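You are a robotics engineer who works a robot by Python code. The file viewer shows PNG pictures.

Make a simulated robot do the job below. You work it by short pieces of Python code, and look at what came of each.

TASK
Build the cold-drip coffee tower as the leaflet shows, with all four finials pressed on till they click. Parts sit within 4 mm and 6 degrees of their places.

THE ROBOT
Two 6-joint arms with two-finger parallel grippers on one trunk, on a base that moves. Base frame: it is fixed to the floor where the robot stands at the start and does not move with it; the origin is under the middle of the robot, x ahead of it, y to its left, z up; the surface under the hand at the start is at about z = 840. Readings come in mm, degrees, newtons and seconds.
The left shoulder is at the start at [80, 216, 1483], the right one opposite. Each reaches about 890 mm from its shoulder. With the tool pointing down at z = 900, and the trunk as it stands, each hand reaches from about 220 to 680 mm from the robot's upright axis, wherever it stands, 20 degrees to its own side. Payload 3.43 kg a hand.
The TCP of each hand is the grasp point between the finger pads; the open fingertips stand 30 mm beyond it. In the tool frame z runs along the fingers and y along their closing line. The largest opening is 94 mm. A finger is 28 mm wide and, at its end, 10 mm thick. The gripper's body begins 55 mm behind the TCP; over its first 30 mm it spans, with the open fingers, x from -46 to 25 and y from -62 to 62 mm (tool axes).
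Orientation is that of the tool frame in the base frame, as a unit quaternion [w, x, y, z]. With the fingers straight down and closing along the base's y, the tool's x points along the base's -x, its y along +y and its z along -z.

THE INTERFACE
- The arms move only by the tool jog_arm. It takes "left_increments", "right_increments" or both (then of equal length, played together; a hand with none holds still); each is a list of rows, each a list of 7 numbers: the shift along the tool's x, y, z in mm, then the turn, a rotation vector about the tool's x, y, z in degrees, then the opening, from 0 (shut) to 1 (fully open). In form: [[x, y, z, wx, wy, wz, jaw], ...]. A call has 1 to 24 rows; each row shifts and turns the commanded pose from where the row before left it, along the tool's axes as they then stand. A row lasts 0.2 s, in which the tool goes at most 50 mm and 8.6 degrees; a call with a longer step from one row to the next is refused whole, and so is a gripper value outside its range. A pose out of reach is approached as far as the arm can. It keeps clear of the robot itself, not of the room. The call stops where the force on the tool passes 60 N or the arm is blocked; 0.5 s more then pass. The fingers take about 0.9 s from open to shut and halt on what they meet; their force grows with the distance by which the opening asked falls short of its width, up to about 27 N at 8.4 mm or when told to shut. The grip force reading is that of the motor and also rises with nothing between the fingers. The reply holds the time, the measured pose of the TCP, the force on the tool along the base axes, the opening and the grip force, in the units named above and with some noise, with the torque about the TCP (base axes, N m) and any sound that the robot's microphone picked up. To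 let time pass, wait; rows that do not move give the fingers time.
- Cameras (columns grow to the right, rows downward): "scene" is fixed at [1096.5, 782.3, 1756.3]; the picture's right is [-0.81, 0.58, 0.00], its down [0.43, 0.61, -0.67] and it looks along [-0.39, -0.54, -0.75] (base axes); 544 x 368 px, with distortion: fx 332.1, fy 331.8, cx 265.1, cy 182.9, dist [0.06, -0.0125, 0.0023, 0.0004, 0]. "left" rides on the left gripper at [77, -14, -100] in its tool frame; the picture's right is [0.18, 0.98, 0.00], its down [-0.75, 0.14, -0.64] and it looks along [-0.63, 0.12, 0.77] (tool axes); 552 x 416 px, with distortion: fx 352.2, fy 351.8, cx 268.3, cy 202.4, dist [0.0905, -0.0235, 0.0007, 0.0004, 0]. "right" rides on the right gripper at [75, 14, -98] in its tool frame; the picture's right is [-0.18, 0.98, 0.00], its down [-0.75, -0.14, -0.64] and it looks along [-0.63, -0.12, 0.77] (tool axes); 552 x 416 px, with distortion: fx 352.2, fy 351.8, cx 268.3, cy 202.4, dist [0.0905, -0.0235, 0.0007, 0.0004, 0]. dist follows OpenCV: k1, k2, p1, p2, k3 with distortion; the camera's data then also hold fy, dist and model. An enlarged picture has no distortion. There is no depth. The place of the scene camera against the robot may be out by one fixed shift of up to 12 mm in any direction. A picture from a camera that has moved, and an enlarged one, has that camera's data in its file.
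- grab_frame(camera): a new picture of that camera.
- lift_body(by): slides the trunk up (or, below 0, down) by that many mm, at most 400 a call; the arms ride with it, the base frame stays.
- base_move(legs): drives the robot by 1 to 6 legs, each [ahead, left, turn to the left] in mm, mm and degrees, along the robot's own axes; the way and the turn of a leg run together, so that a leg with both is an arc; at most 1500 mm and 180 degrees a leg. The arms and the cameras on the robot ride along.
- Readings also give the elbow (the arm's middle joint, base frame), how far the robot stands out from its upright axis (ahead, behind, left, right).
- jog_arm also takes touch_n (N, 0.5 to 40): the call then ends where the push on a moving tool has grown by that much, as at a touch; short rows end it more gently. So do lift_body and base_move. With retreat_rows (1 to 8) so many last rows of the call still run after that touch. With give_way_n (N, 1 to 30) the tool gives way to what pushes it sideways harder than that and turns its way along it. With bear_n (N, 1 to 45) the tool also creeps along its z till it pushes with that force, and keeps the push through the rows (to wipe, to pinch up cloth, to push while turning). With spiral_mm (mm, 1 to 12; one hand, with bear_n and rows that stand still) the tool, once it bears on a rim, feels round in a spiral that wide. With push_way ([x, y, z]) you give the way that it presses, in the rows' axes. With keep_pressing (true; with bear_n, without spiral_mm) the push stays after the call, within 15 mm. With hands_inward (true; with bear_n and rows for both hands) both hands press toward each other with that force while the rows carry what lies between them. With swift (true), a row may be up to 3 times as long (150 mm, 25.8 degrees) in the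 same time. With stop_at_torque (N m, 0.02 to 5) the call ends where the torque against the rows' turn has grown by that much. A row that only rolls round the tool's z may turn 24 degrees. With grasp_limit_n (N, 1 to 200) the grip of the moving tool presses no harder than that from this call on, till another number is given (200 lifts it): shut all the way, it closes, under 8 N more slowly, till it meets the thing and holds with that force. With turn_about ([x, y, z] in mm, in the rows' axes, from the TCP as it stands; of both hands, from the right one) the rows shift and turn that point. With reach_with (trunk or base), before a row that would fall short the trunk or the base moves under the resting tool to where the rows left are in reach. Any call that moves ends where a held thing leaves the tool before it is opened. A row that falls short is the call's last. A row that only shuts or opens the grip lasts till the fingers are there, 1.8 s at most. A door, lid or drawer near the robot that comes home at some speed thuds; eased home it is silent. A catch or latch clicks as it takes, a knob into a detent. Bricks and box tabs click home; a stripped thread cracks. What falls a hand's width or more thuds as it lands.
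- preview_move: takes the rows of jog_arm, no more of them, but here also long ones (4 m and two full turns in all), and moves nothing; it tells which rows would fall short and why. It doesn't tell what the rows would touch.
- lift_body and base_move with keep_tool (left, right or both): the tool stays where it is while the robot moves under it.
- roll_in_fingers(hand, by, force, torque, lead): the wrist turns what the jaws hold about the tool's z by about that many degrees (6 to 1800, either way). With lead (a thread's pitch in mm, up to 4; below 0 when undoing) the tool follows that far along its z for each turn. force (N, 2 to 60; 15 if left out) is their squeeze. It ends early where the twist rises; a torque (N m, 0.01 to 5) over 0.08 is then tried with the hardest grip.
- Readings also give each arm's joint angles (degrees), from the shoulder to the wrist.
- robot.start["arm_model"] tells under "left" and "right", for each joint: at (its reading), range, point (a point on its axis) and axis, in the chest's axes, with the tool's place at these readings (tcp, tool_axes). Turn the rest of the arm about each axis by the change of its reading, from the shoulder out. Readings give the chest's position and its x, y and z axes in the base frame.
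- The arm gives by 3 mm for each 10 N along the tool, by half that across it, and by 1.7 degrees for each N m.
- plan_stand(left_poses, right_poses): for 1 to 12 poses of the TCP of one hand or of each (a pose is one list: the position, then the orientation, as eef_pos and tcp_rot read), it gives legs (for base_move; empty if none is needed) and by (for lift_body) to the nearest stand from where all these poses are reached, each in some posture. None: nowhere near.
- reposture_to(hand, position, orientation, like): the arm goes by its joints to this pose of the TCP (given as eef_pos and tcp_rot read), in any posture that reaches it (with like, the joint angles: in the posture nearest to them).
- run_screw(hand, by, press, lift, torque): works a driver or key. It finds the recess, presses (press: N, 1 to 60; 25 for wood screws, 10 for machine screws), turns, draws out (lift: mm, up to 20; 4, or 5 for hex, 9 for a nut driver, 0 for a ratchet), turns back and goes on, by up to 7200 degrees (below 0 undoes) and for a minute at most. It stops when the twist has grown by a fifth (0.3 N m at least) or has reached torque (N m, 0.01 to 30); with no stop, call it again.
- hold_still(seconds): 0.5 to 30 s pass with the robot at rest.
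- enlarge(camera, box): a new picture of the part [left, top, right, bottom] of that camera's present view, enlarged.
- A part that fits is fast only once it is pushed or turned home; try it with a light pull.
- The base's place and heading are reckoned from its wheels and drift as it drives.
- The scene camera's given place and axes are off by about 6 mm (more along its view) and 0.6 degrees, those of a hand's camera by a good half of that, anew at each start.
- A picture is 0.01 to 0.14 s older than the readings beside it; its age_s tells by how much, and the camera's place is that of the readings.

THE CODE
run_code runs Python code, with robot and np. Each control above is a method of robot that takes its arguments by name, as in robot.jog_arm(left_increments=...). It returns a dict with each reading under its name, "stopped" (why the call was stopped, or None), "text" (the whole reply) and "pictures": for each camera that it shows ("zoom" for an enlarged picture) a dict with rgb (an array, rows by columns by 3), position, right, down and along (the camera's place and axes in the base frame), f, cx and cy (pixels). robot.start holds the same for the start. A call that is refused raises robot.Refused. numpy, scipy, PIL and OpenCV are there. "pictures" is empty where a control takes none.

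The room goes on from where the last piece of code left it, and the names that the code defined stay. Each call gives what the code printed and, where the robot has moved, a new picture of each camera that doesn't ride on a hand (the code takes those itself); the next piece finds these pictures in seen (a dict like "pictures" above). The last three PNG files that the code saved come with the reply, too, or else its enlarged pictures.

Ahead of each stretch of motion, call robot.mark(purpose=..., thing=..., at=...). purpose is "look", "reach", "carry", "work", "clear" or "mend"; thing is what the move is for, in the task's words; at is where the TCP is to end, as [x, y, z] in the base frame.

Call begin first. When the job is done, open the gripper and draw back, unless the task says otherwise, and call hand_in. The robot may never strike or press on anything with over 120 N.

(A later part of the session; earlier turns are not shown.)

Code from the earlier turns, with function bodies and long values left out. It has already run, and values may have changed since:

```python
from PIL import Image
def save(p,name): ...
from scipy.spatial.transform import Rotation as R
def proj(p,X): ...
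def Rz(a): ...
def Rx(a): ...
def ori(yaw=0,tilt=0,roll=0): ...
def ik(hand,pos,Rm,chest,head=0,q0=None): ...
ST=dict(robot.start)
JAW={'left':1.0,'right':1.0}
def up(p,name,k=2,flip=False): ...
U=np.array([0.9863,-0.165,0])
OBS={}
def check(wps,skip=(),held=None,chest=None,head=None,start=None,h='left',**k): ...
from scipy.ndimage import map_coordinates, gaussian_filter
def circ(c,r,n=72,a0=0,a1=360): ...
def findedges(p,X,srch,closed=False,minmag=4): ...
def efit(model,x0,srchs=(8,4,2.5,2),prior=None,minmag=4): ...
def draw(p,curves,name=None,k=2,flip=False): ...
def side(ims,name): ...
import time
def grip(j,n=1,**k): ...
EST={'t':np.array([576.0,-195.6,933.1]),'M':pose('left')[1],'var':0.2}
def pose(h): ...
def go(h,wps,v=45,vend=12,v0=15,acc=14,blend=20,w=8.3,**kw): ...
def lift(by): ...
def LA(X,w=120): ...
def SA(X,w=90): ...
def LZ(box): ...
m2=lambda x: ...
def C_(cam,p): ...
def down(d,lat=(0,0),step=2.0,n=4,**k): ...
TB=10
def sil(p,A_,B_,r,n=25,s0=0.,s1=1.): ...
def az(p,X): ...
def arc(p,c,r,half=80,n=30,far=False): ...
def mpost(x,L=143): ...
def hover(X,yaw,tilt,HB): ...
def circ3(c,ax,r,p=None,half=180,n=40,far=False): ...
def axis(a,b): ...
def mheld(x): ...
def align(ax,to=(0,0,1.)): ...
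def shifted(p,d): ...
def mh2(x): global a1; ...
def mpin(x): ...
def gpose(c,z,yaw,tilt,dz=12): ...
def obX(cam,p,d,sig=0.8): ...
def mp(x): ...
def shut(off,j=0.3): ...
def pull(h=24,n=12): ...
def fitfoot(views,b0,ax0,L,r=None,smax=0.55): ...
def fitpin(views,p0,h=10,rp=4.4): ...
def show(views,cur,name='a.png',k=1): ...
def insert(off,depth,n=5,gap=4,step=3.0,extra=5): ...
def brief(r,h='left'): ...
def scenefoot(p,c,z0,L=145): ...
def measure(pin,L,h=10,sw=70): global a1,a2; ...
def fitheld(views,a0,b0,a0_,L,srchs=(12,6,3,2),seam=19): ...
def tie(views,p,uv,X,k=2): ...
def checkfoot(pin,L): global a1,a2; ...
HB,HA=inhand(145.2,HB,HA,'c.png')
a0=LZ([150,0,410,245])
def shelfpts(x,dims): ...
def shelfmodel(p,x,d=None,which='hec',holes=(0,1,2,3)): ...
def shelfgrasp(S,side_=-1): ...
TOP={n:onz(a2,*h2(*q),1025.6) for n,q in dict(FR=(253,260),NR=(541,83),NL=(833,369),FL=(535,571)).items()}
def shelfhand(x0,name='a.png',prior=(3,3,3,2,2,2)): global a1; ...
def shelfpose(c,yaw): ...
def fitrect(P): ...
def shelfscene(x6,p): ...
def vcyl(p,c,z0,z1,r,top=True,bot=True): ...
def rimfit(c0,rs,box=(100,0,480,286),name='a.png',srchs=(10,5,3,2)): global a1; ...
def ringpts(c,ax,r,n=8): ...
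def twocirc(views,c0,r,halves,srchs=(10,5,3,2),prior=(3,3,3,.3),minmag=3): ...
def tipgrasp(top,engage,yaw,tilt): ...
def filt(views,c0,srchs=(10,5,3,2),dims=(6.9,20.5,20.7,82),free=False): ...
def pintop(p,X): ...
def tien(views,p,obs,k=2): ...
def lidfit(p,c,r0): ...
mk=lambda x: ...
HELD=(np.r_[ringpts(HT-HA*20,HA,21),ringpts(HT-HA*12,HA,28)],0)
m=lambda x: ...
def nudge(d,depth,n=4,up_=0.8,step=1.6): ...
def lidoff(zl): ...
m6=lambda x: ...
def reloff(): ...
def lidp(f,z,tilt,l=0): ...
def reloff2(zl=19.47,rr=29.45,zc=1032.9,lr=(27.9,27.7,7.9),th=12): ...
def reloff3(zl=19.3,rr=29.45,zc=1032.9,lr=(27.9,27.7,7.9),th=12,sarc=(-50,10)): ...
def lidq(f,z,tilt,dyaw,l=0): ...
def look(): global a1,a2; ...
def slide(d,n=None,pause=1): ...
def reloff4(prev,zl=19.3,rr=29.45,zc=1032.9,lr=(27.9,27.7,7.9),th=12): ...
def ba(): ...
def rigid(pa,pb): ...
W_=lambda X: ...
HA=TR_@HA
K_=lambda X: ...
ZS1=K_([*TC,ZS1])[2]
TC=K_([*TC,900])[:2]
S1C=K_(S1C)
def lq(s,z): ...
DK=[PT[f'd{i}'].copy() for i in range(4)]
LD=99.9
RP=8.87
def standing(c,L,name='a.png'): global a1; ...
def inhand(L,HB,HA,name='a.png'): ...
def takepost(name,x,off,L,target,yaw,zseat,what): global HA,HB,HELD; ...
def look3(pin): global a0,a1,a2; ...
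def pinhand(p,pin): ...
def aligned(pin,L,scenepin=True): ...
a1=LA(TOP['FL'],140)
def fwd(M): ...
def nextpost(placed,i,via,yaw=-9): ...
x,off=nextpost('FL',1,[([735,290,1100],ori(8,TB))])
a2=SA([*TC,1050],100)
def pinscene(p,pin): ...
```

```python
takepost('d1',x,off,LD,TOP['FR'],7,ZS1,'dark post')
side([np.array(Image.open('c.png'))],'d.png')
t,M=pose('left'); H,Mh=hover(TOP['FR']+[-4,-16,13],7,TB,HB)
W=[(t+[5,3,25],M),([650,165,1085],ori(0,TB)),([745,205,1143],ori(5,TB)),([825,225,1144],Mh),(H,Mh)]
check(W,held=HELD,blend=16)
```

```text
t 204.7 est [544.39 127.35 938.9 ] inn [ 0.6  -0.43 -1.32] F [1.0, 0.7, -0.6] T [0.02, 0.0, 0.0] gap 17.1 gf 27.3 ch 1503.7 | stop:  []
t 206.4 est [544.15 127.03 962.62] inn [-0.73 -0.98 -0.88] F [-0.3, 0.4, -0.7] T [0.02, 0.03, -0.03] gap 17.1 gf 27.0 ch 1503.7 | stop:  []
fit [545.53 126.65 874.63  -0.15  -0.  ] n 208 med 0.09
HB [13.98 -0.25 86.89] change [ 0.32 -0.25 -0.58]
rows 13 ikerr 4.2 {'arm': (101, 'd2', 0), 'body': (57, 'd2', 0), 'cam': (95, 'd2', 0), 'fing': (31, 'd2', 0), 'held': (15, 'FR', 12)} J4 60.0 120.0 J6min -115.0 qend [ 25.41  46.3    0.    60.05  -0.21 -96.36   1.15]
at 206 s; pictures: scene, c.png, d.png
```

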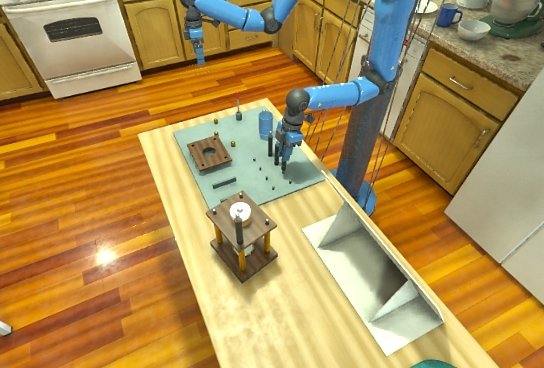

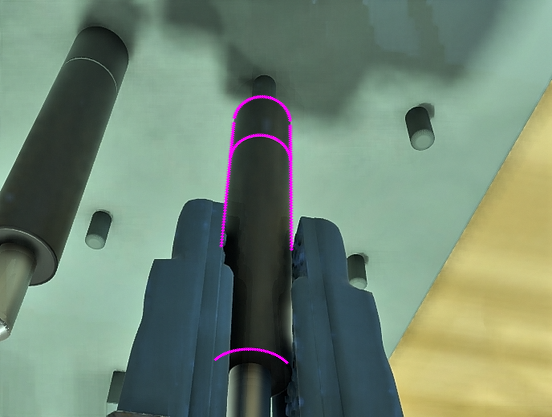

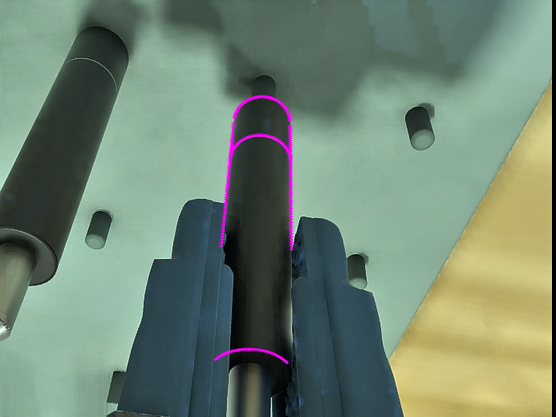

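```python
W=[(t+[5,3,22],M),([660,160,1068],ori(0,TB)),([775,190,1136],ori(5,TB)),([845,222,1140],Mh),(H,Mh)]
check(W,held=HELD,blend=16)
r=go('left',W,vend=7,blend=16); time.sleep(0.8)
def look3(pin):
    global a0,a1,a2
    t,M=pose('left'); a0=LZ([150,0,410,245]); a1=LA((pin+t+M@HB)/2,140); a2=SA(pin+[0,0,25],70)
look3(TOP['FR']); off,e_=aligned(TOP['FR'],LD)
```

```text
rows 12 ikerr 0.0 {'arm': (102, 'd2', 0), 'body': (57, 'd2', 0), 'cam': (95, 'd2', 0), 'fing': (31, 'd2', 0), 'held': (15, 'FR', 11)} J4 60.0 119.0 J6min -113.0 qend [ 25.41  46.3    0.    60.05  -0.21 -96.36   1.15]
t 209.5 est [ 890.47  241.41 1132.93] inn [0.02 0.52 0.85] F [0.1, 0.6, -0.6] T [0.02, 0.01, 0.02] gap 17.1 gf 26.9 ch 1503.7 | stop:  []
fit [896.14 258.33] n 48 med 0.59
fit [ 892.09  240.4  1043.92    0.55    0.04    0.99] n 345 med 0.43
tie [-0.34 -1.33  0.  ] foot-pred [ 0.53  0.07 -1.02] off [  3.71  16.59 -12.52]
at 209 s; pictures: scene, c.png
```

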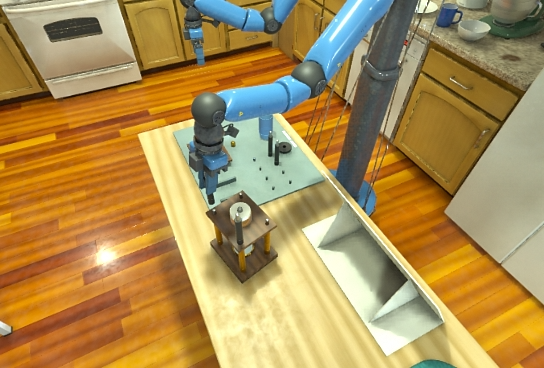

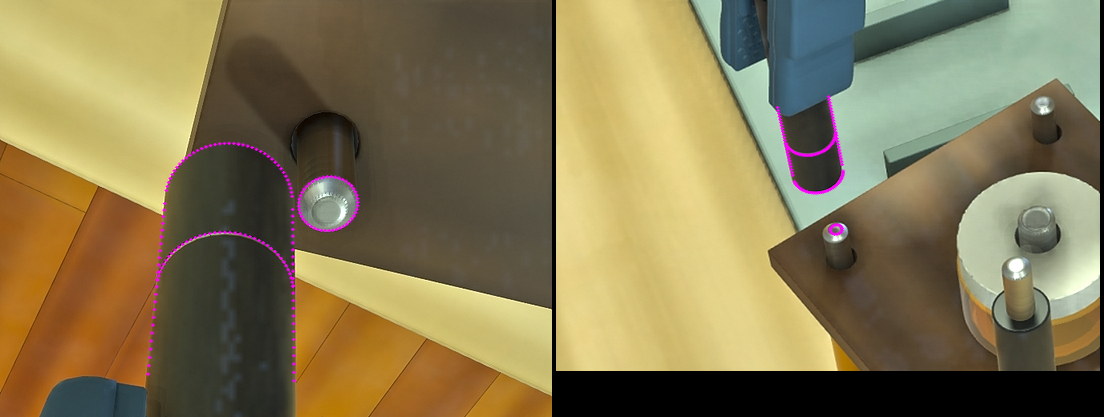

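```python
def seatpost(n,off):
    z0=EST['t'][2]; r=insert(off+[-0.2,0,0],18,n=4,extra=5); ok=abs(z0-EST['t'][2]+off[2]-18)<2.5 and r['stopped']
    a1=LA(TOP[n],140); a2=SA(TOP[n]+[0,0,10],70); side([a1['rgb'],a2['rgb']],'d.png'); return ok
if seatpost('FR',off):
    x,off=nextpost('FR',2,[([745,190,1095],ori(0,TB))])
    a2=SA([*TC,1060],110); save(a2,'b.png')
```

```text
t 213.1 est [ 895.1   257.01 1102.55] inn None F [-0.5, -0.7, 1.1] T [-0.04, 0.01, -0.03] gap 17.1 gf 26.6 ch 1503.7 | stop: stopped in row 15 (left hand): the force on the tool changed by as much as was asked []
past the top by 17.9 of 18
t 213.8 est [ 894.49  257.22 1102.32] inn [-1.21  0.41 -0.47] F [-0.3, 0.2, -0.3] T [0.02, 0.0, 0.04] gap 42.3 gf 0.0 ch 1503.7 | stop:  ['left_mean force: [0.22, 0.36, 0.3]']
rows 13 ikerr 0.0 {'arm': (61, 'FRd', 0), 'body': (22, 'd3', 11), 'cam': (54, 'd3', 10), 'fing': (6, 'd3', 11)} J4 60.0 111.0 J6min -109.0 qend [ -2.29 -14.79   0.   111.03  -2.22 -86.5   12.84]
t 217.0 est [534.02  71.73 940.29] inn [-1.53 -0.6   0.44] F [-0.1, 0.0, -0.6] T [-0.02, 0.0, 0.03] gap 42.3 gf 0.1 ch 1503.7 | stop:  []
fit [536.52  72.53 849.43  21.48] n 170 med 0.13
off [-0.18  1.18 12.23] vs known [-0.59  0.73]
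at 217 s; pictures: scene, d.png, a.png, b.png
```

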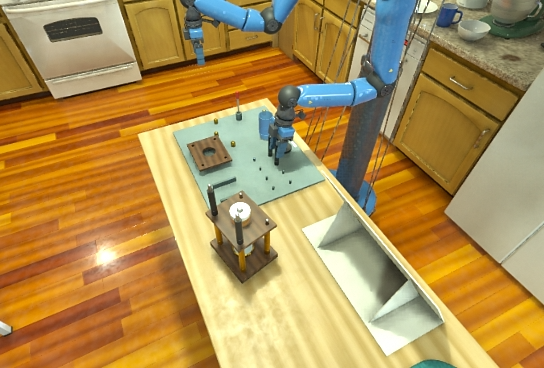

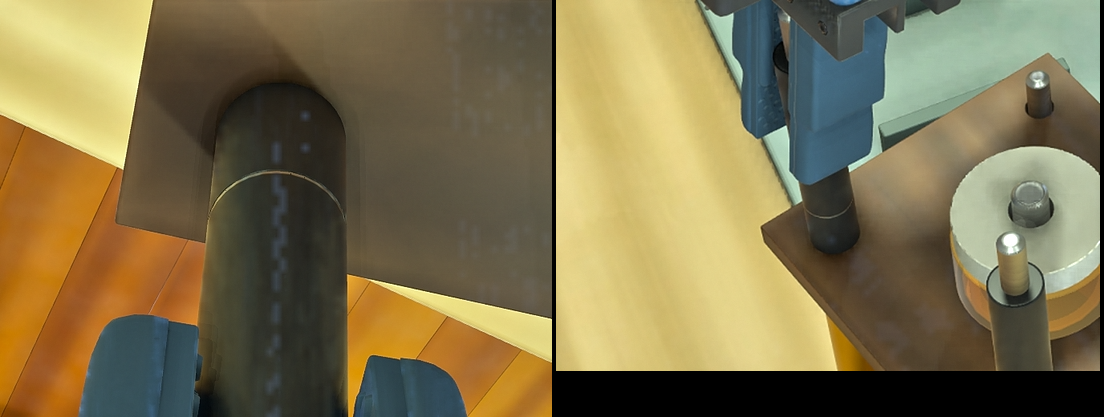

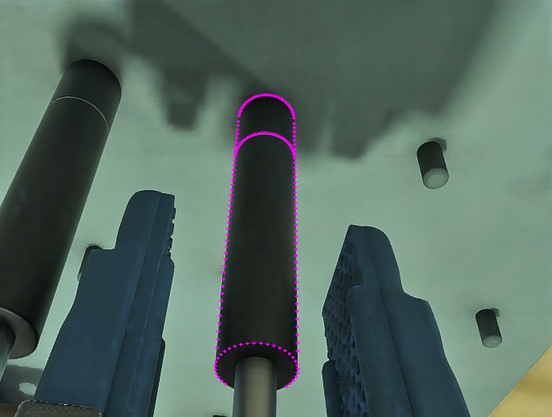

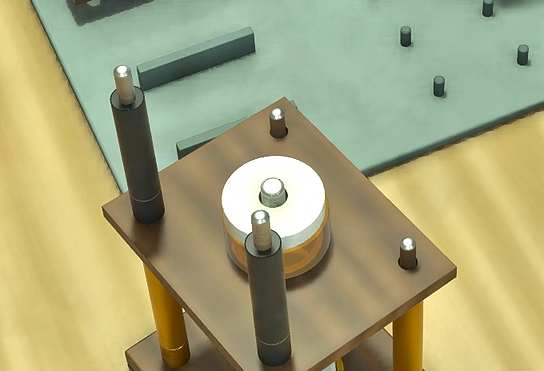

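```python
def retop(p,ns):
    for n in ns:
        q=pinscene(p,TOP[n]); d=p['position'][:2]-q[:2]; q[:2]+=0.75*d/np.linalg.norm(d); print(n,q-TOP[n]); TOP[n]=q
retop(a2,('NR','NL'))
takepost('d2',x,off,LD,TOP['NL'],19,ZS1,'dark post'); Image.open('c.png').save('d.png')
t,M=pose('left'); H,Mh=hover(TOP['NL']+[-1,-17,13],19,TB,HB)
W=[(t+[3,8,22],M),([635,200,1055],ori(4,TB)),([735,315,1136],ori(16,TB)),(H,Mh)]
check(W,held=HELD,blend=16)
r=go('left',W,vend=7,blend=16); time.sleep(0.8)
look3(TOP['NL']); off,e_=aligned(TOP['NL'],LD)
```

```text
fit [804.26 249.28] n 52 med 0.35
NR [ 0.16 -0.07  0.  ]
fit [795.26 368.85] n 47 med 0.27
NL [ 0.13 -0.25  0.  ]
t 218.6 est [534.69  73.61 940.59] inn [0.62 0.85 0.68] F [-0.7, -1.5, 0.7] T [-0.05, -0.03, 0.0] gap 17.2 gf 27.1 ch 1503.7 | stop:  []
t 220.3 est [534.98  73.62 964.46] inn [ 0.89  0.03 -0.42] F [0.7, -0.3, -1.8] T [0.0, 0.03, -0.01] gap 17.2 gf 27.0 ch 1503.7 | stop:  []
fit [537.34  72.86 873.86  -0.02   0.11] n 205 med 0.08
HB [13.8  -0.35 89.57] change [-0.52 -0.35 -0.49]
rows 12 ikerr 0.0 {'arm': (105, 'd3', 0), 'body': (59, 'd3', 0), 'cam': (98, 'd3', 0), 'fing': (35, 'd3', 0), 'held': (16, 'NL', 11)} J4 84.0 120.0 J6min -114.0 qend [  37.74   33.58    0.     84.02   -0.16 -107.61    0.8 ]
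t 223.4 est [ 793.31  352.16 1135.07] inn [0.91 0.02 0.1 ] F [0.4, -0.8, -1.0] T [-0.01, 0.03, 0.03] gap 17.2 gf 27.2 ch 1503.7 | stop:  []
fit [796.33 370.44] n 46 med 0.58
fit [ 794.98  351.91 1043.14    0.65    0.33   -0.47] n 338 med 0.4
tie [-0.64 -0.98  0.  ] foot-pred [ 0.67  0.53 -1.31] off [  0.71  17.55 -11.74]
at 223 s; pictures: scene, d.png, c.png
```

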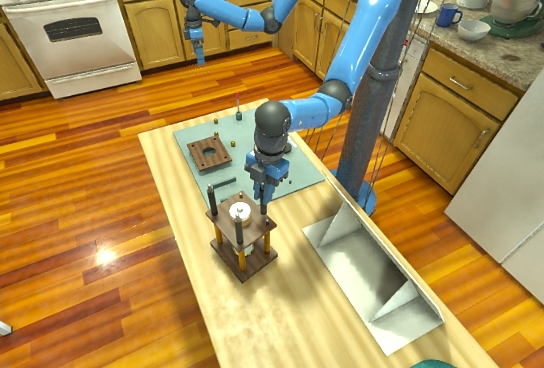

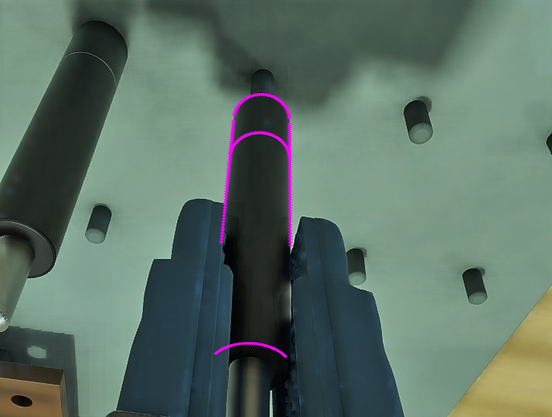

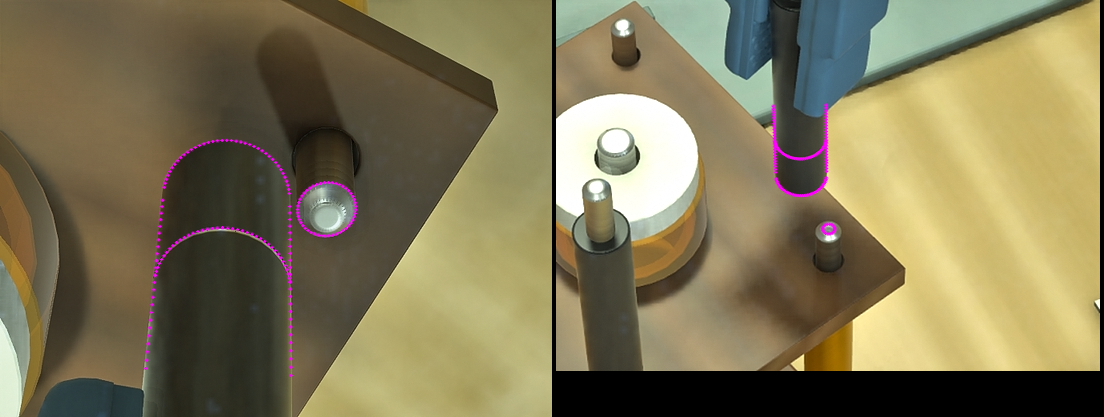

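```python
if seatpost('NL',off):
    x,off=nextpost('NL',3,[([665,190,1045],ori(0,TB))],yaw=-14)
    a2=SA([*TC,1060],110); save(a2,'b.png'); retop(a2,('NR',))
```

```text
t 226.8 est [ 795.58  370.29 1105.39] inn None F [-0.6, -0.2, 0.7] T [-0.01, 0.04, 0.01] gap 17.2 gf 27.5 ch 1503.7 | stop: stopped in row 15 (left hand): the force on the tool changed by as much as was asked []
past the top by 17.9 of 18
t 227.7 est [ 794.91  370.72 1104.97] inn [-1.34  0.85 -0.84] F [0.2, -0.1, -0.1] T [-0.01, 0.03, 0.03] gap 42.3 gf 0.1 ch 1503.7 | stop:  ['left_mean force: [-0.28, -0.36, 0.2]']
rows 15 ikerr 0.0 {'arm': (62, 'NLd', 0), 'body': (28, 'NLd', 0), 'cam': (72, 'res', 13), 'fing': (11, 'NLd', 0)} J4 83.0 110.0 J6min -110.0 qend [-12.6  -12.21   0.   108.84  -3.11 -87.14  18.09]
t 231.2 est [526.68  17.44 938.86] inn [ 0.13 -1.36 -1.72] F [0.4, -0.3, 0.0] T [0.03, -0.05, 0.01] gap 42.3 gf 0.0 ch 1503.7 | stop:  []
fit [527.41  17.76 850.59  22.72] n 168 med 0.09
off [ 1.51  0.45 11.92] vs known [-1.23 -0.06]
fit [804.24 249.27] n 53 med 0.35
NR [-0.02 -0.01  0.  ]
at 231 s; pictures: scene, d.png, a.png, b.png
```

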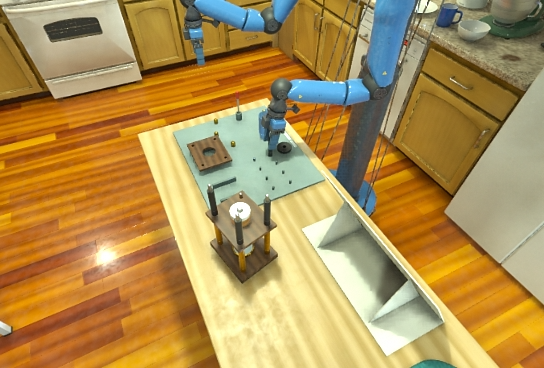

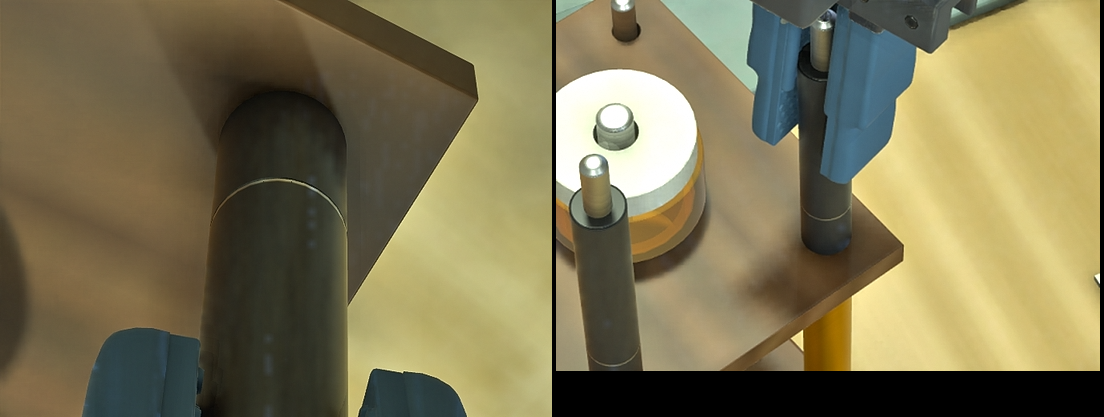

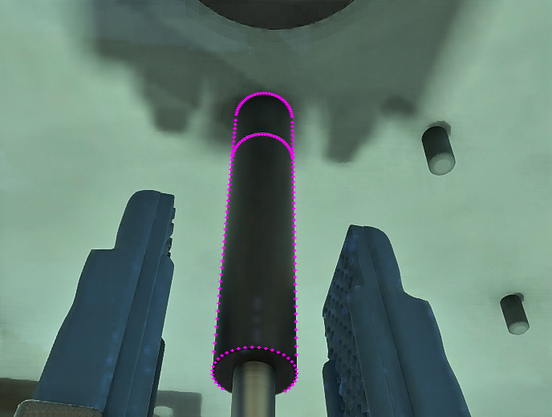

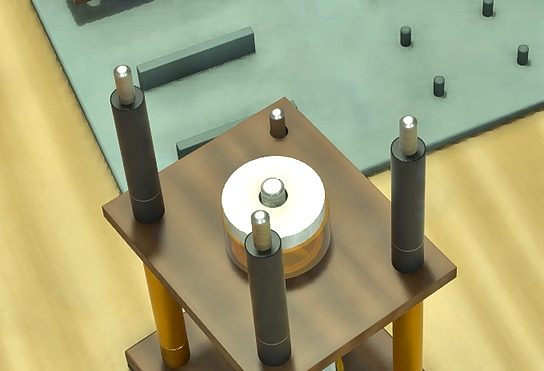

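```python
import inspect
print(x,off)
takepost('d3',x,off,LD,TOP['NR'],8,ZS1,'dark post')
print(pose('left')[0], HB, HA)
```

```text
[527.41  17.76 850.59  22.72] [ 1.51  0.85 11.92]
t 232.6 est [525.36  18.68 938.43] inn [-0.21  0.14 -0.42] F [0.3, 0.6, 1.2] T [0.02, 0.0, 0.02] gap 17.3 gf 27.4 ch 1503.7 | stop:  []
t 234.2 est [525.41  18.9  962.43] inn [0.17 0.69 0.  ] F [0.0, 0.0, -0.7] T [0.0, 0.01, 0.01] gap 17.3 gf 26.6 ch 1503.7 | stop:  []
fit [527.58  18.61 874.58  -0.44  -0.34] n 212 med 0.14
HB [13.63 -0.2  86.81] change [ 0.1 -0.2 -0. ]
[525.41  18.9  962.43] [13.63 -0.2  86.81] [-0.17 -0.   -0.98]
at 234 s; pictures: scene, c.png
```

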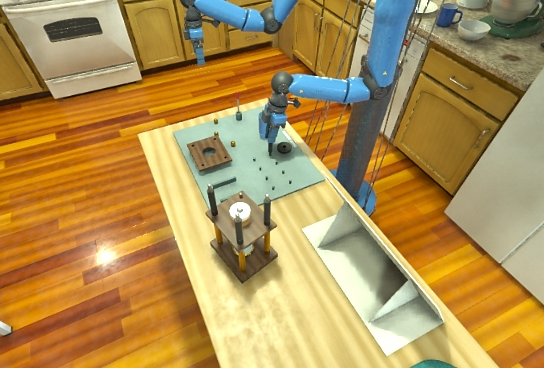

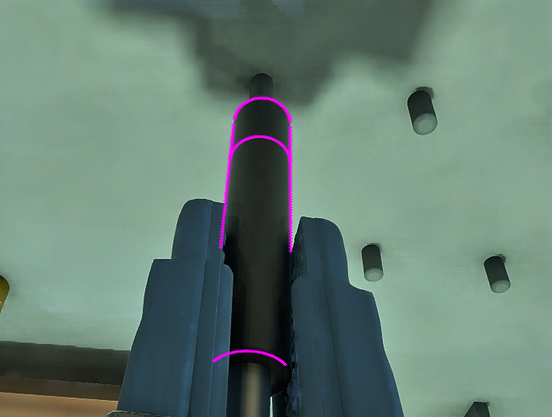

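```python
t,M=pose('left'); H,Mh=hover(TOP['NR']+[-3,-16,13],8,TB,HB)
W=[(t+[4,5,22],M),([650,110,1058],ori(-4,TB)),([755,195,1136],ori(6,TB)),(H,Mh)]
print(H); print(check(W,held=HELD,blend=16))
print(OBS)
```

```text
[ 799.93  233.89 1132.26]
rows 12 ikerr 0.0 {'arm': (126, 'FRd', 11), 'body': (69, 'res', 0), 'cam': (102, 'res', 0), 'fing': (69, 'NR', 11), 'held': (15, 'NR', 11)} J4 89.0 117.0 J6min -114.0 qend [  25.58   30.68    0.     88.58   -0.37 -109.27    1.86]
None
{'carafe': array([845.74, 313.61,  29.  , 861.07, 956.07]), 'res': array([476.96, -85.13,  29.  , 852.34, 961.34]), 'needle': array([ 504.15, -252.29,    8.  ,  852.26,  990.26]), 'f0': array([ 618.72, -116.38,    9.  ,  852.58,  878.58]), 'f1': array([ 644.37, -207.6 ,    9.  ,  852.59,  878.59]), 'f2': array([ 601.23, -285.98,    9.  ,  852.63,  878.63]), 'f3': array([ 392.1 , -216.16,    9.  ,  852.72,  878.72]), 'black': array([462.96,  23.97,  29.  , 852.66, 867.66]), 's1': array([ 730.11, -111.62,   85.  ,  852.5 ,  882.5 ]), 'base': array([845.71, 313.59, 105.  , 846.34, 881.34]), 'FL': array([ 887.15,  376.41,    5.  ,  860.73, 1032.  ]), 'FR': array([ 895.8 ,  257.  ,    5.  ,  857.77, 1032.  ]), 'NL': array([ 795.57,  369.71,    5.  ,  857.79, 1032.  ]), 'NR': array([ 804.46,  250.01,    5.  ,  857.82, 1032.  ]), 'sh1': array([ 846.09,  313.54,  100.  , 1002.85, 1013.85]), 'cupT': array([ 844.87,  314.07,   30.  , 1012.76, 1051.  ]), 'knob': array([ 844.87,  314.07,    7.  , 1012.68, 1061.  ]), 'FLd': array([ 887.15,  376.41,    9.  , 1013.  , 1137.  ]), 'FRd': array([ 895.8,  257. ,    9. , 1013. , 1137. ]), 'NLd': array([ 795.7 ,  369.46,    9.  , 1013.  , 1137.  ])}
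at 234 s; pictures: none, as the robot has not moved
```

```python
robot.mark(purpose='carry',thing='dark post',at=[float(v) for v in H])
go('left',W,vend=7,blend=16); time.sleep(.8); look3(TOP['NR']); off,e_=aligned(TOP['NR'],LD); print(off,e_)
```

```text
t 237.3 est [ 800.53  233.87 1132.05] inn [ 0.93 -0.03 -0.33] F [0.6, -0.1, -0.4] T [-0.01, -0.01, 0.05] gap 17.3 gf 27.3 ch 1503.7 | stop:  []
fit [804.68 251.16] n 48 med 0.7
fit [ 802.78  232.94 1042.6    -0.05   -0.1    -1.23] n 345 med 0.37
tie [-0.08 -1.23  0.  ] foot-pred [ 0.96  0.43 -1.59] off [  1.82  16.98 -11.2 ]
[  1.82  16.98 -11.2 ] 1.9005509208173434
at 237 s; pictures: scene, c.png
```

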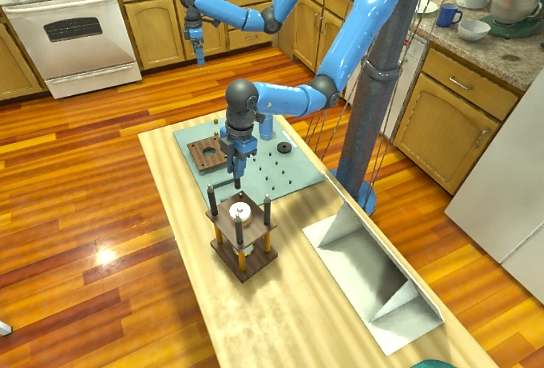

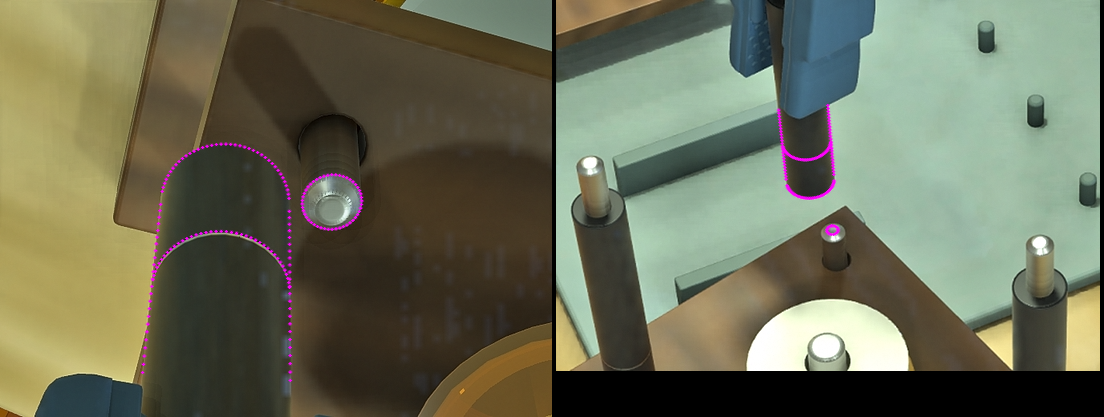

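```python
seatpost('NR',off)
```

```text
t 240.8 est [ 801.83  251.44 1102.99] inn None F [0.2, -0.4, 0.4] T [-0.07, -0.03, 0.02] gap 17.3 gf 27.0 ch 1503.4 | stop: stopped in row 15 (left hand): the force on the tool changed by as much as was asked []
past the top by 17.9 of 18
at 241 s; pictures: scene, d.png
```

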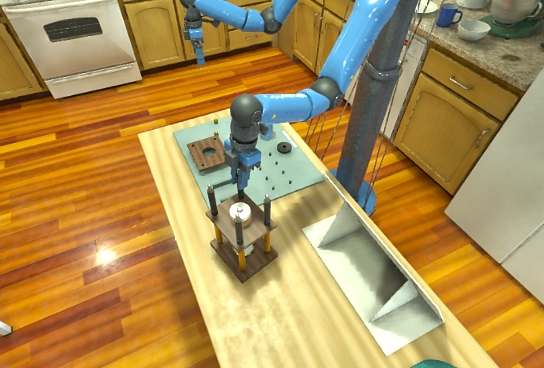

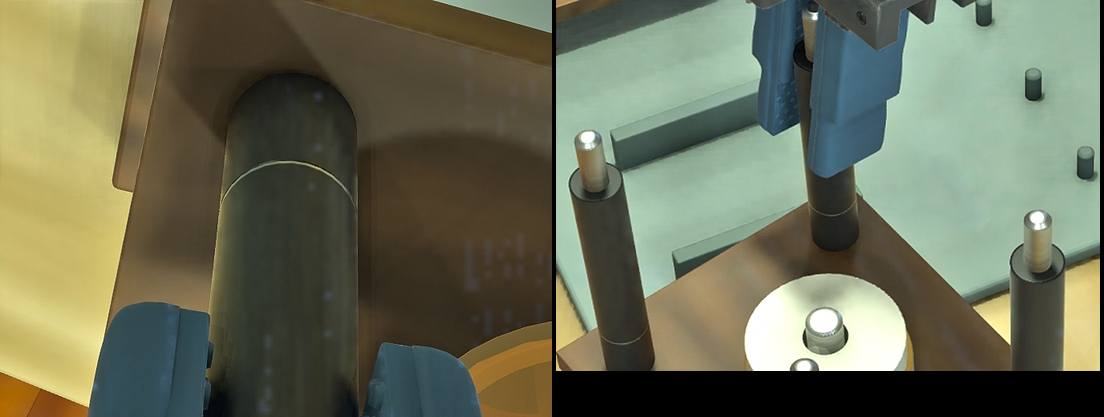

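```python
chest=ST['chest position']; head=ST['robot x, y, heading'][2]; print(chest,head)
S2=np.array([S1C[0],S1C[1],-9.2])
for sd in (-1,1):
  for tl in (0,3,5):
    for z in (1177,1170,1140):
        c=np.array([*TC[:2],z])+Rz(4.4)@np.array([0,sd*50.8,0])
        q,e_,P=ik('left',c,ori(4.4,tl),chest,head,np.array(ST['left_joint angles'])); print(sd,tl,z,c,round(e_,2),q)
for p in ([760,0],[800,50],[840,50],[860,100],[880,150],[860,200]):
    q,e_,P=ik('left',[*p,1177],ori(0,0),chest,head,np.array(ST['left_joint angles'])); print(p,round(e_,2),q)
print(robot.start['arm_model']['left'])
```

```text
[108.3, -0.8, 1503.4] -19.6
-1 0 1177 [ 849.93  262.86 1177.  ] 0.0 [  27.94   48.14    0.     65.35   -0.   -113.48   -3.95]
-1 0 1170 [ 849.93  262.86 1170.  ] 0.0 [  27.94   47.74    0.     64.8    -0.   -112.55   -3.95]
-1 0 1140 [ 849.93  262.86 1140.  ] 0.0 [  27.94   46.29    0.     62.08   -0.   -108.37   -3.95]
-1 3 1177 [ 849.93  262.86 1177.  ] 0.0 [  28.01   46.16    0.     69.16    0.22 -112.33   -3.93]
-1 3 1170 [ 849.93  262.86 1170.  ] 0.0 [  28.01   45.74    0.     68.64    0.22 -111.4    -3.93]
-1 3 1140 [ 849.93  262.86 1140.  ] 0.0 [  28.01   44.18    0.     66.05    0.22 -107.24   -3.95]
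-1 5 1177 [ 849.93  262.86 1177.  ] 0.0 [  28.06   44.88    0.     71.55    0.38 -111.44   -3.91]
-1 5 1170 [ 849.93  262.86 1170.  ] 0.0 [  28.06   44.45    0.     71.04    0.37 -110.51   -3.92]
-1 5 1140 [ 849.93  262.86 1140.  ] 0.0 [  28.06   42.83    0.     68.51    0.36 -106.36   -3.95]
1 0 1177 [ 842.14  364.16 1177.  ] 0.0 [  37.41   51.19    0.     59.32   -0.01 -110.51  -13.42]
1 0 1170 [ 842.14  364.16 1170.  ] 0.0 [  37.41   50.84    0.     58.73   -0.01 -109.57  -13.42]
1 0 1140 [ 842.14  364.16 1140.  ] 0.0 [  37.41   49.58    0.     55.72   -0.01 -105.3   -13.42]
1 3 1177 [ 842.14  364.16 1177.  ] 0.0 [  37.65   49.07    0.     63.46    0.74 -109.61  -13.38]
1 3 1170 [ 842.14  364.16 1170.  ] 0.0 [  37.65   48.69    0.     62.9     0.74 -108.68  -13.39]
1 3 1140 [ 842.14  364.16 1140.  ] 0.0 [  37.65   47.3     0.     60.09    0.72 -104.48  -13.45]
1 5 1177 [ 842.14  364.16 1177.  ] 0.0 [  37.81   47.72    0.     66.02    1.25 -108.88  -13.35]
1 5 1170 [ 842.14  364.16 1170.  ] 0.0 [  37.81   47.33    0.     65.48    1.25 -107.95  -13.38]
1 5 1140 [ 842.14  364.16 1140.  ] 0.0 [  37.81   45.86    0.     62.76    1.22 -103.77  -13.47]
[760, 0] 33.91 [   0.39   34.57    0.     87.2     0.   -115.     19.21]
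[800, 50] 21.27 [   6.6    39.94    0.     78.8    -0.   -115.     13.  ]
[840, 50] 0.0 [   7.46   47.58    0.     66.43   -0.   -114.01   12.14]
[860, 100] 0.0 [  12.46   49.76    0.     62.14   -0.   -111.91    7.14]
[880, 150] 0.0 [  17.24   53.1     0.     55.51   -0.   -108.61    2.36]
[860, 200] 0.0 [  21.9    48.94    0.     63.77   -0.   -112.71   -2.3 ]
{'at': [5.78, 2.69, 0.0, 108.96, -0.01, -111.63, -5.81], 'range': [[-107.0, 107.0], [-66.0, 124.0], [0.0, 0.0], [2.0, 147.0], [-164.0, 164.0], [-115.0, 115.0], [-172.0, 172.0]], 'point': [[79.6, 215.6, 102.1], [79.7, 215.6, 0.2], [84.8, 216.2, -108.4], [133.4, 221.1, -360.1], [241.0, 232.0, -357.0], [440.7, 252.2, -277.2], [440.7, 252.2, -347.2]], 'axis': [[-0.0002, 0.0, 1.0], [0.1008, -0.9949, 0.0], [0.0, 0.0, 0.0], [0.1008, -0.9949, 0.0], [-0.9247, -0.0937, -0.3691], [0.1009, -0.9949, -0.0002], [-0.0004, -0.0002, 1.0]], 'slides': [False, False, False, False, False, False, False], 'tcp': [440.7, 252.3, -482.2], 'tool_axes': [[-1.0, 0.0004, -0.0004], [0.0004, 1.0, 0.0002], [0.0004, 0.0002, -1.0]]}
at 241 s; pictures: none, as the robot has not moved
```

```python
t,M=pose('left'); OBS['NRd']=np.array([*TOP['NR'][:2],9,1013,1137.])
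G,Mg=shelfgrasp(S2,-1); G[2]=880.6+17; print(G)
Hs=G+[0,0,72]
j0=JAW['left']; JAW['left']=0.45
W=[(t-fwd(M)*45+[0,0,6],M,0.45),([735,120,1095],ori(2,7),0.6),([722,-90,1010],ori(-7,1),0.77),(Hs,Mg,0.77)]
check(W,blend=25); JAW['left']=j0
q,e_,P=ik('left',G,Mg,[chest[0],chest[1],chest[2]-72],head,np.array(ST['left_joint angles'])); print(e_,q)
```

```text
[ 721.99 -161.77  897.6 ]
rows 13 ikerr 0.0 {'arm': (61, 'NRd', 0), 'body': (25, 'NRd', 0), 'cam': (85, 'NRd', 0), 'fing': (10, 'NRd', 0)} J4 41.0 99.0 J6min -112.0 qend [-16.29  41.07   0.    41.06   0.   -82.13  26.69]
3.396633372454872e-13 [-16.29  41.07   0.    41.06   0.   -82.13  26.69]
at 241 s; pictures: none, as the robot has not moved
```

```python
robot.mark(purpose='clear',thing='dark post',at=(t-fwd(M)*45+[0,0,6]).tolist())
r=grip(0.45); t,M=pose('left')
W[0]=(t-fwd(M)*45+[0,0,6],M,0.45)
robot.mark(purpose='reach',thing='second shelf',at=G.tolist())
r=go('left',W,vend=8,blend=25); time.sleep(.5)
a1=LZ([0,0,552,416]); x0=[S1C[0],S1C[1],880.6,-9.2,0,0]
mm=lambda x:shelfmodel(a1,x)
x6=efit(mm,x0,srchs=(8,4,2,2),prior=(3,3,1,2,.5,.5)); draw(a1,[X for p,X in mm(x6)],'a.png',k=2)
a2=SA(np.array([*TC[:2],1110]),90); up(a2,'b.png')
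```

```text
t 241.6 est [ 801.37  251.12 1102.96] inn [-0.91 -0.62 -0.07] F [-0.4, -0.2, 0.3] T [0.0, 0.0, 0.01] gap 42.2 gf 0.1 ch 1504.3 | stop:  ['left_mean force: [0.38, -0.24, 0.33]']
t 245.1 est [ 722.68 -162.07  969.93] inn [ 1.05 -0.46  0.5 ] F [-0.1, -0.8, 1.6] T [0.0, 0.0, -0.02] gap 72.2 gf 0.1 ch 1504.3 | stop:  []
fit [ 728.86 -110.72  880.41   -9.27    0.04    0.48] n 203 med 0.13
at 245 s; pictures: scene, a.png, b.png
```

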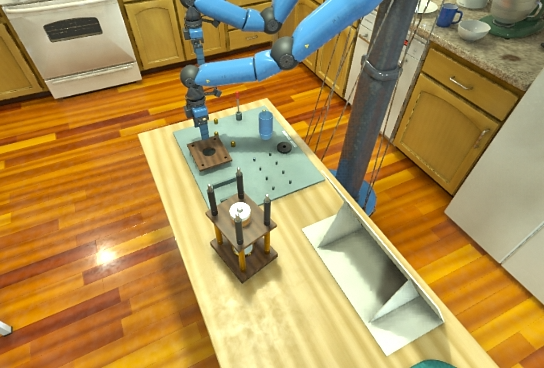

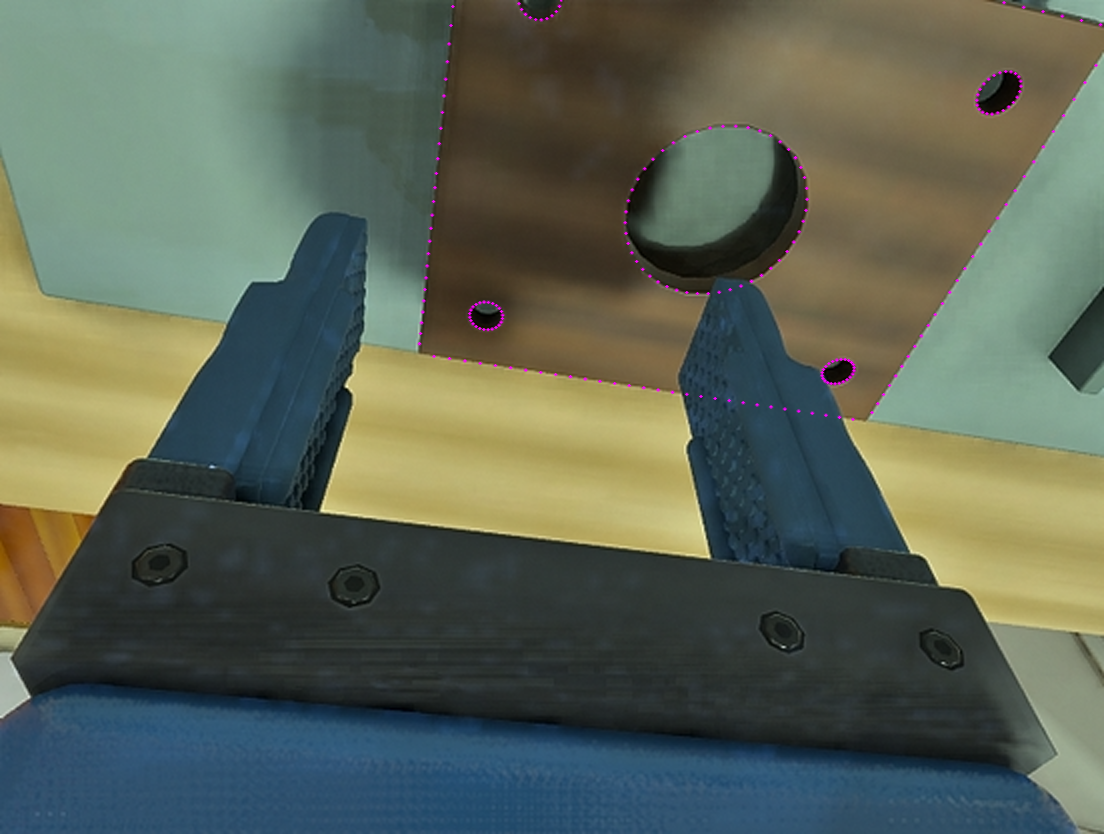

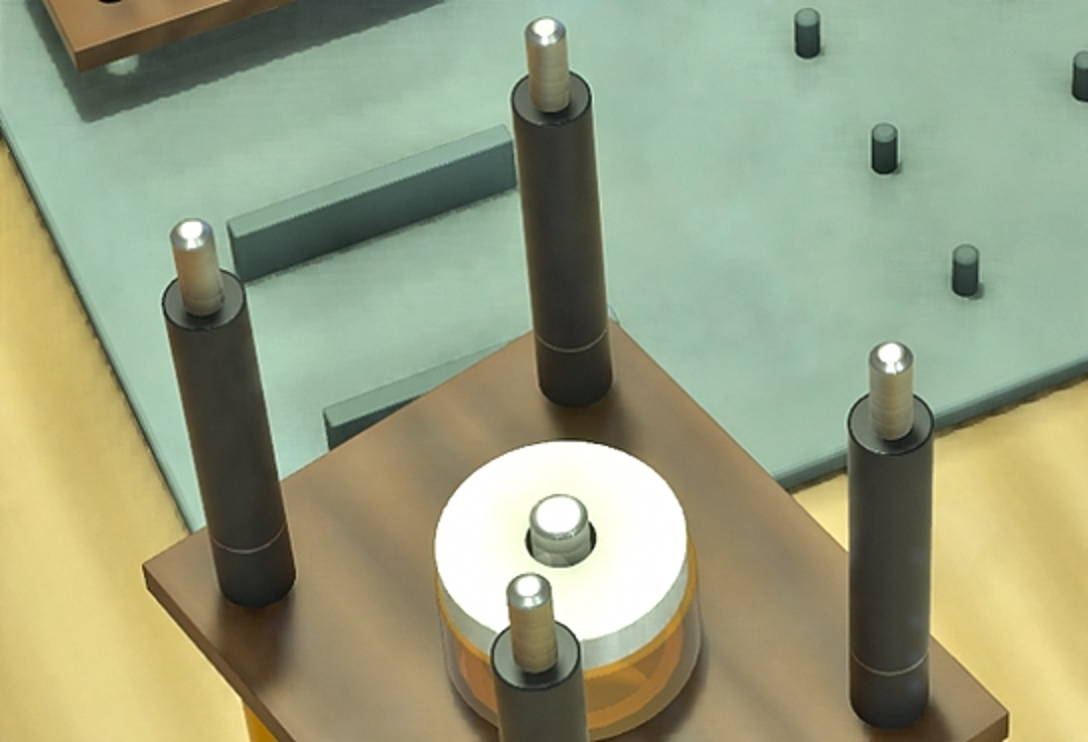

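```python
TOP1={k:v.copy() for k,v in TOP.items()}
TOP2={}; cur=[]
for n in ['FR','NR','NL','FL']:
    c=TOP1[n]; p=SA(np.array([c[0],c[1],1085.]),60)
    def mp(x):
        b=np.array([x[0],x[1],ZS1]); s=np.array([x[2],x[3],ZS1+LD]); ax=(s-b)/np.linalg.norm(s-b)
        o=sil(p,b,s,RP,30,0.05,0.95)+[circ3(s,ax,RP,p,140),circ3(b,ax,RP,p,80),circ3(b+ax*21.5,ax,RP,p,80)]
        o+=sil(p,s+ax*4,s+ax*(x[4]-2.6),4.42,12)+[circ3(s+ax*(x[4]-2.3),ax,4.42,p,80,20,far=True),circ3(s,ax,4.42,p,70,16)]
        return o
    x=efit(mp,[c[0],c[1],c[0],c[1],22.5],srchs=(10,6,3,2),prior=[3,3,3,3,3],minmag=2.5)
    cur.append(draw(p,[X for _,X in mp(x)],k=1)[:,150:400]); f=1+x[4]/LD
    TOP2[n]=np.array([x[0]+(x[2]-x[0])*f,x[1]+(x[3]-x[1])*f,ZS1+LD+x[4]]); print(n,'foot-known',x[:2]-c[:2],'lean',x[2:4]-x[:2],TOP2[n])
side(cur,'a.png')
c,yw=fitrect(TOP2); print(c,yw)
for n,s in zip(['FR','NR','NL','FL'],[(1,-1),(-1,-1),(-1,1),(1,1)]): print(n,TOP2[n]-c-Rz(yw)@np.array([46*s[0],60*s[1],0]))
```

```text
fit [896.2  257.07 896.   256.87  22.68] n 239 med 0.22
FR foot-known [0.4  0.07] lean [-0.2  -0.19] [ 895.96  256.83 1136.13]
fit [803.76 250.   803.52 249.75  22.59] n 242 med 0.29
NR foot-known [-0.84  0.08] lean [-0.25 -0.25] [ 803.46  249.69 1136.04]
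fit [795.76 369.38 795.58 369.38  22.65] n 241 med 0.29
NL foot-known [ 0.06 -0.08] lean [-0.18  0.01] [ 795.54  369.38 1136.1 ]
fit [887.46 376.32 887.2  376.09  23.25] n 241 med 0.25
FL foot-known [ 0.31 -0.09] lean [-0.26 -0.23] [ 887.13  376.04 1136.71]
[ 845.52  312.99 1136.25] 4.128458472700088
FR [ 0.23  0.38 -0.11]
NR [-0.5  -0.14 -0.2 ]
NL [ 0.22 -0.14 -0.14]
FL [ 0.05 -0.11  0.46]
at 245 s; pictures: a.png
```

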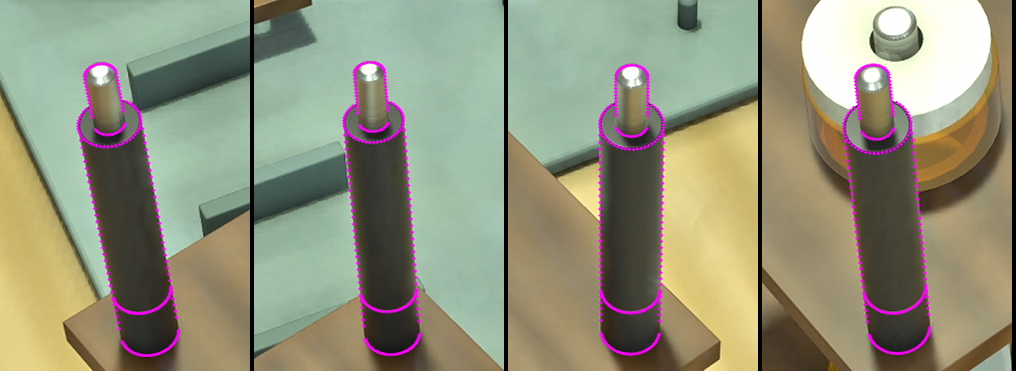

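```python
t,M=pose('left'); Sx=M.T@(x6[:3]-t)
r=lift(-(t[2]-(880.5+17))); time.sleep(.5)
t,M=pose('left'); x6,SC,SM=shelfhand([*(t+M@Sx)[:2],880.5,-9.27,0,0],prior=(3,3,1,2,.5,.5)); print(SC,R.from_matrix(SM).as_rotvec(degrees=True), t)
side([a1['rgb'],SA(t,80)['rgb']],'b.png')
```

```text
t 246.6 est [ 723.31 -162.31  898.78] inn None F [0.2, -0.7, -1.2] T [0.02, -0.01, 0.02] gap 72.2 gf 0.1 ch 1432.9 | stop:  []
fit [ 729.51 -111.02  881.29   -9.37   -0.09    0.46] n 172 med 0.2
[ 2.09 51.65 17.41] [   0.28 -179.46    0.01] [ 723.31 -162.31  898.78]
at 247 s; pictures: scene, a.png, b.png
```

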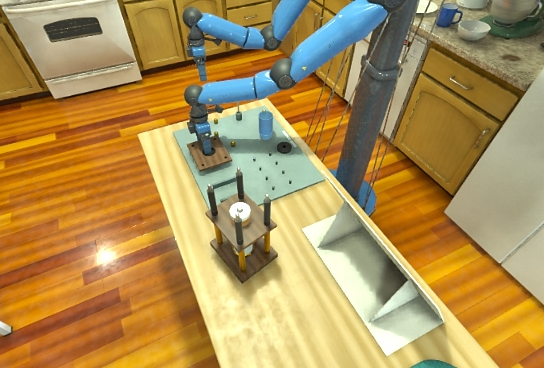

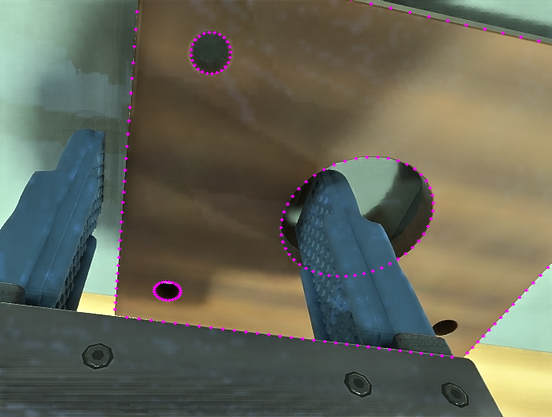

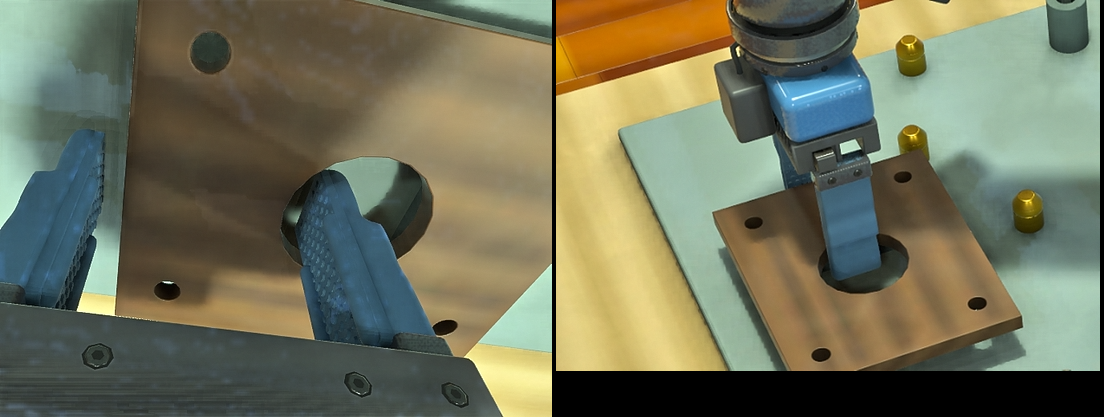

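```python
r=shut([SC[0],SC[1]-50.8+0.3],0.68)
t,M=pose('left'); x6,SC,SM=shelfhand([x6[0],x6[1],x6[2],x6[3],0,0]); print(SC,R.from_matrix(SM).as_rotvec(degrees=True))
robot.mark(purpose='carry',thing='second shelf',at=(np.array([845.5,313,1140.5])+Rz(4.13)@np.array([0,-50.8,0])).tolist())
r=lift(1508-ST['chest position'][2]); time.sleep(.5); OBS.pop('s1')
t,M=pose('left'); x6,SC,SM=shelfhand([*(t+M@SC),x6[3],0,0],'b.png'); print(SC,R.from_matrix(SM).as_rotvec(degrees=True),x6)
```

```text
t 247.9 est [ 721.51 -161.    898.31] inn [ 0.17 -0.31 -0.92] F [-0.2, -0.3, 0.4] T [0.03, 0.03, -0.01] gap 56.6 gf 26.9 ch 1432.8 | stop:  []
fit [ 729.56 -110.39  881.11   -9.44    0.24    1.69] n 158 med 0.51
[ 0.13 51.29 17.08] [   0.46 -178.19    0.59]
t 249.4 est [ 721.9  -161.77  972.57] inn None F [-0.8, 0.5, -2.2] T [-0.04, 0.0, 0.01] gap 56.6 gf 27.0 ch 1505.0 | stop:  []
fit [ 729.94 -111.06  955.01   -9.18    0.09    1.53] n 150 med 0.4
[ 0.16 51.44 17.29] [   0.1  -178.26    0.61] [ 729.94 -111.06  955.01   -9.18    0.09    1.53]
at 249 s; pictures: scene, a.png, b.png
```

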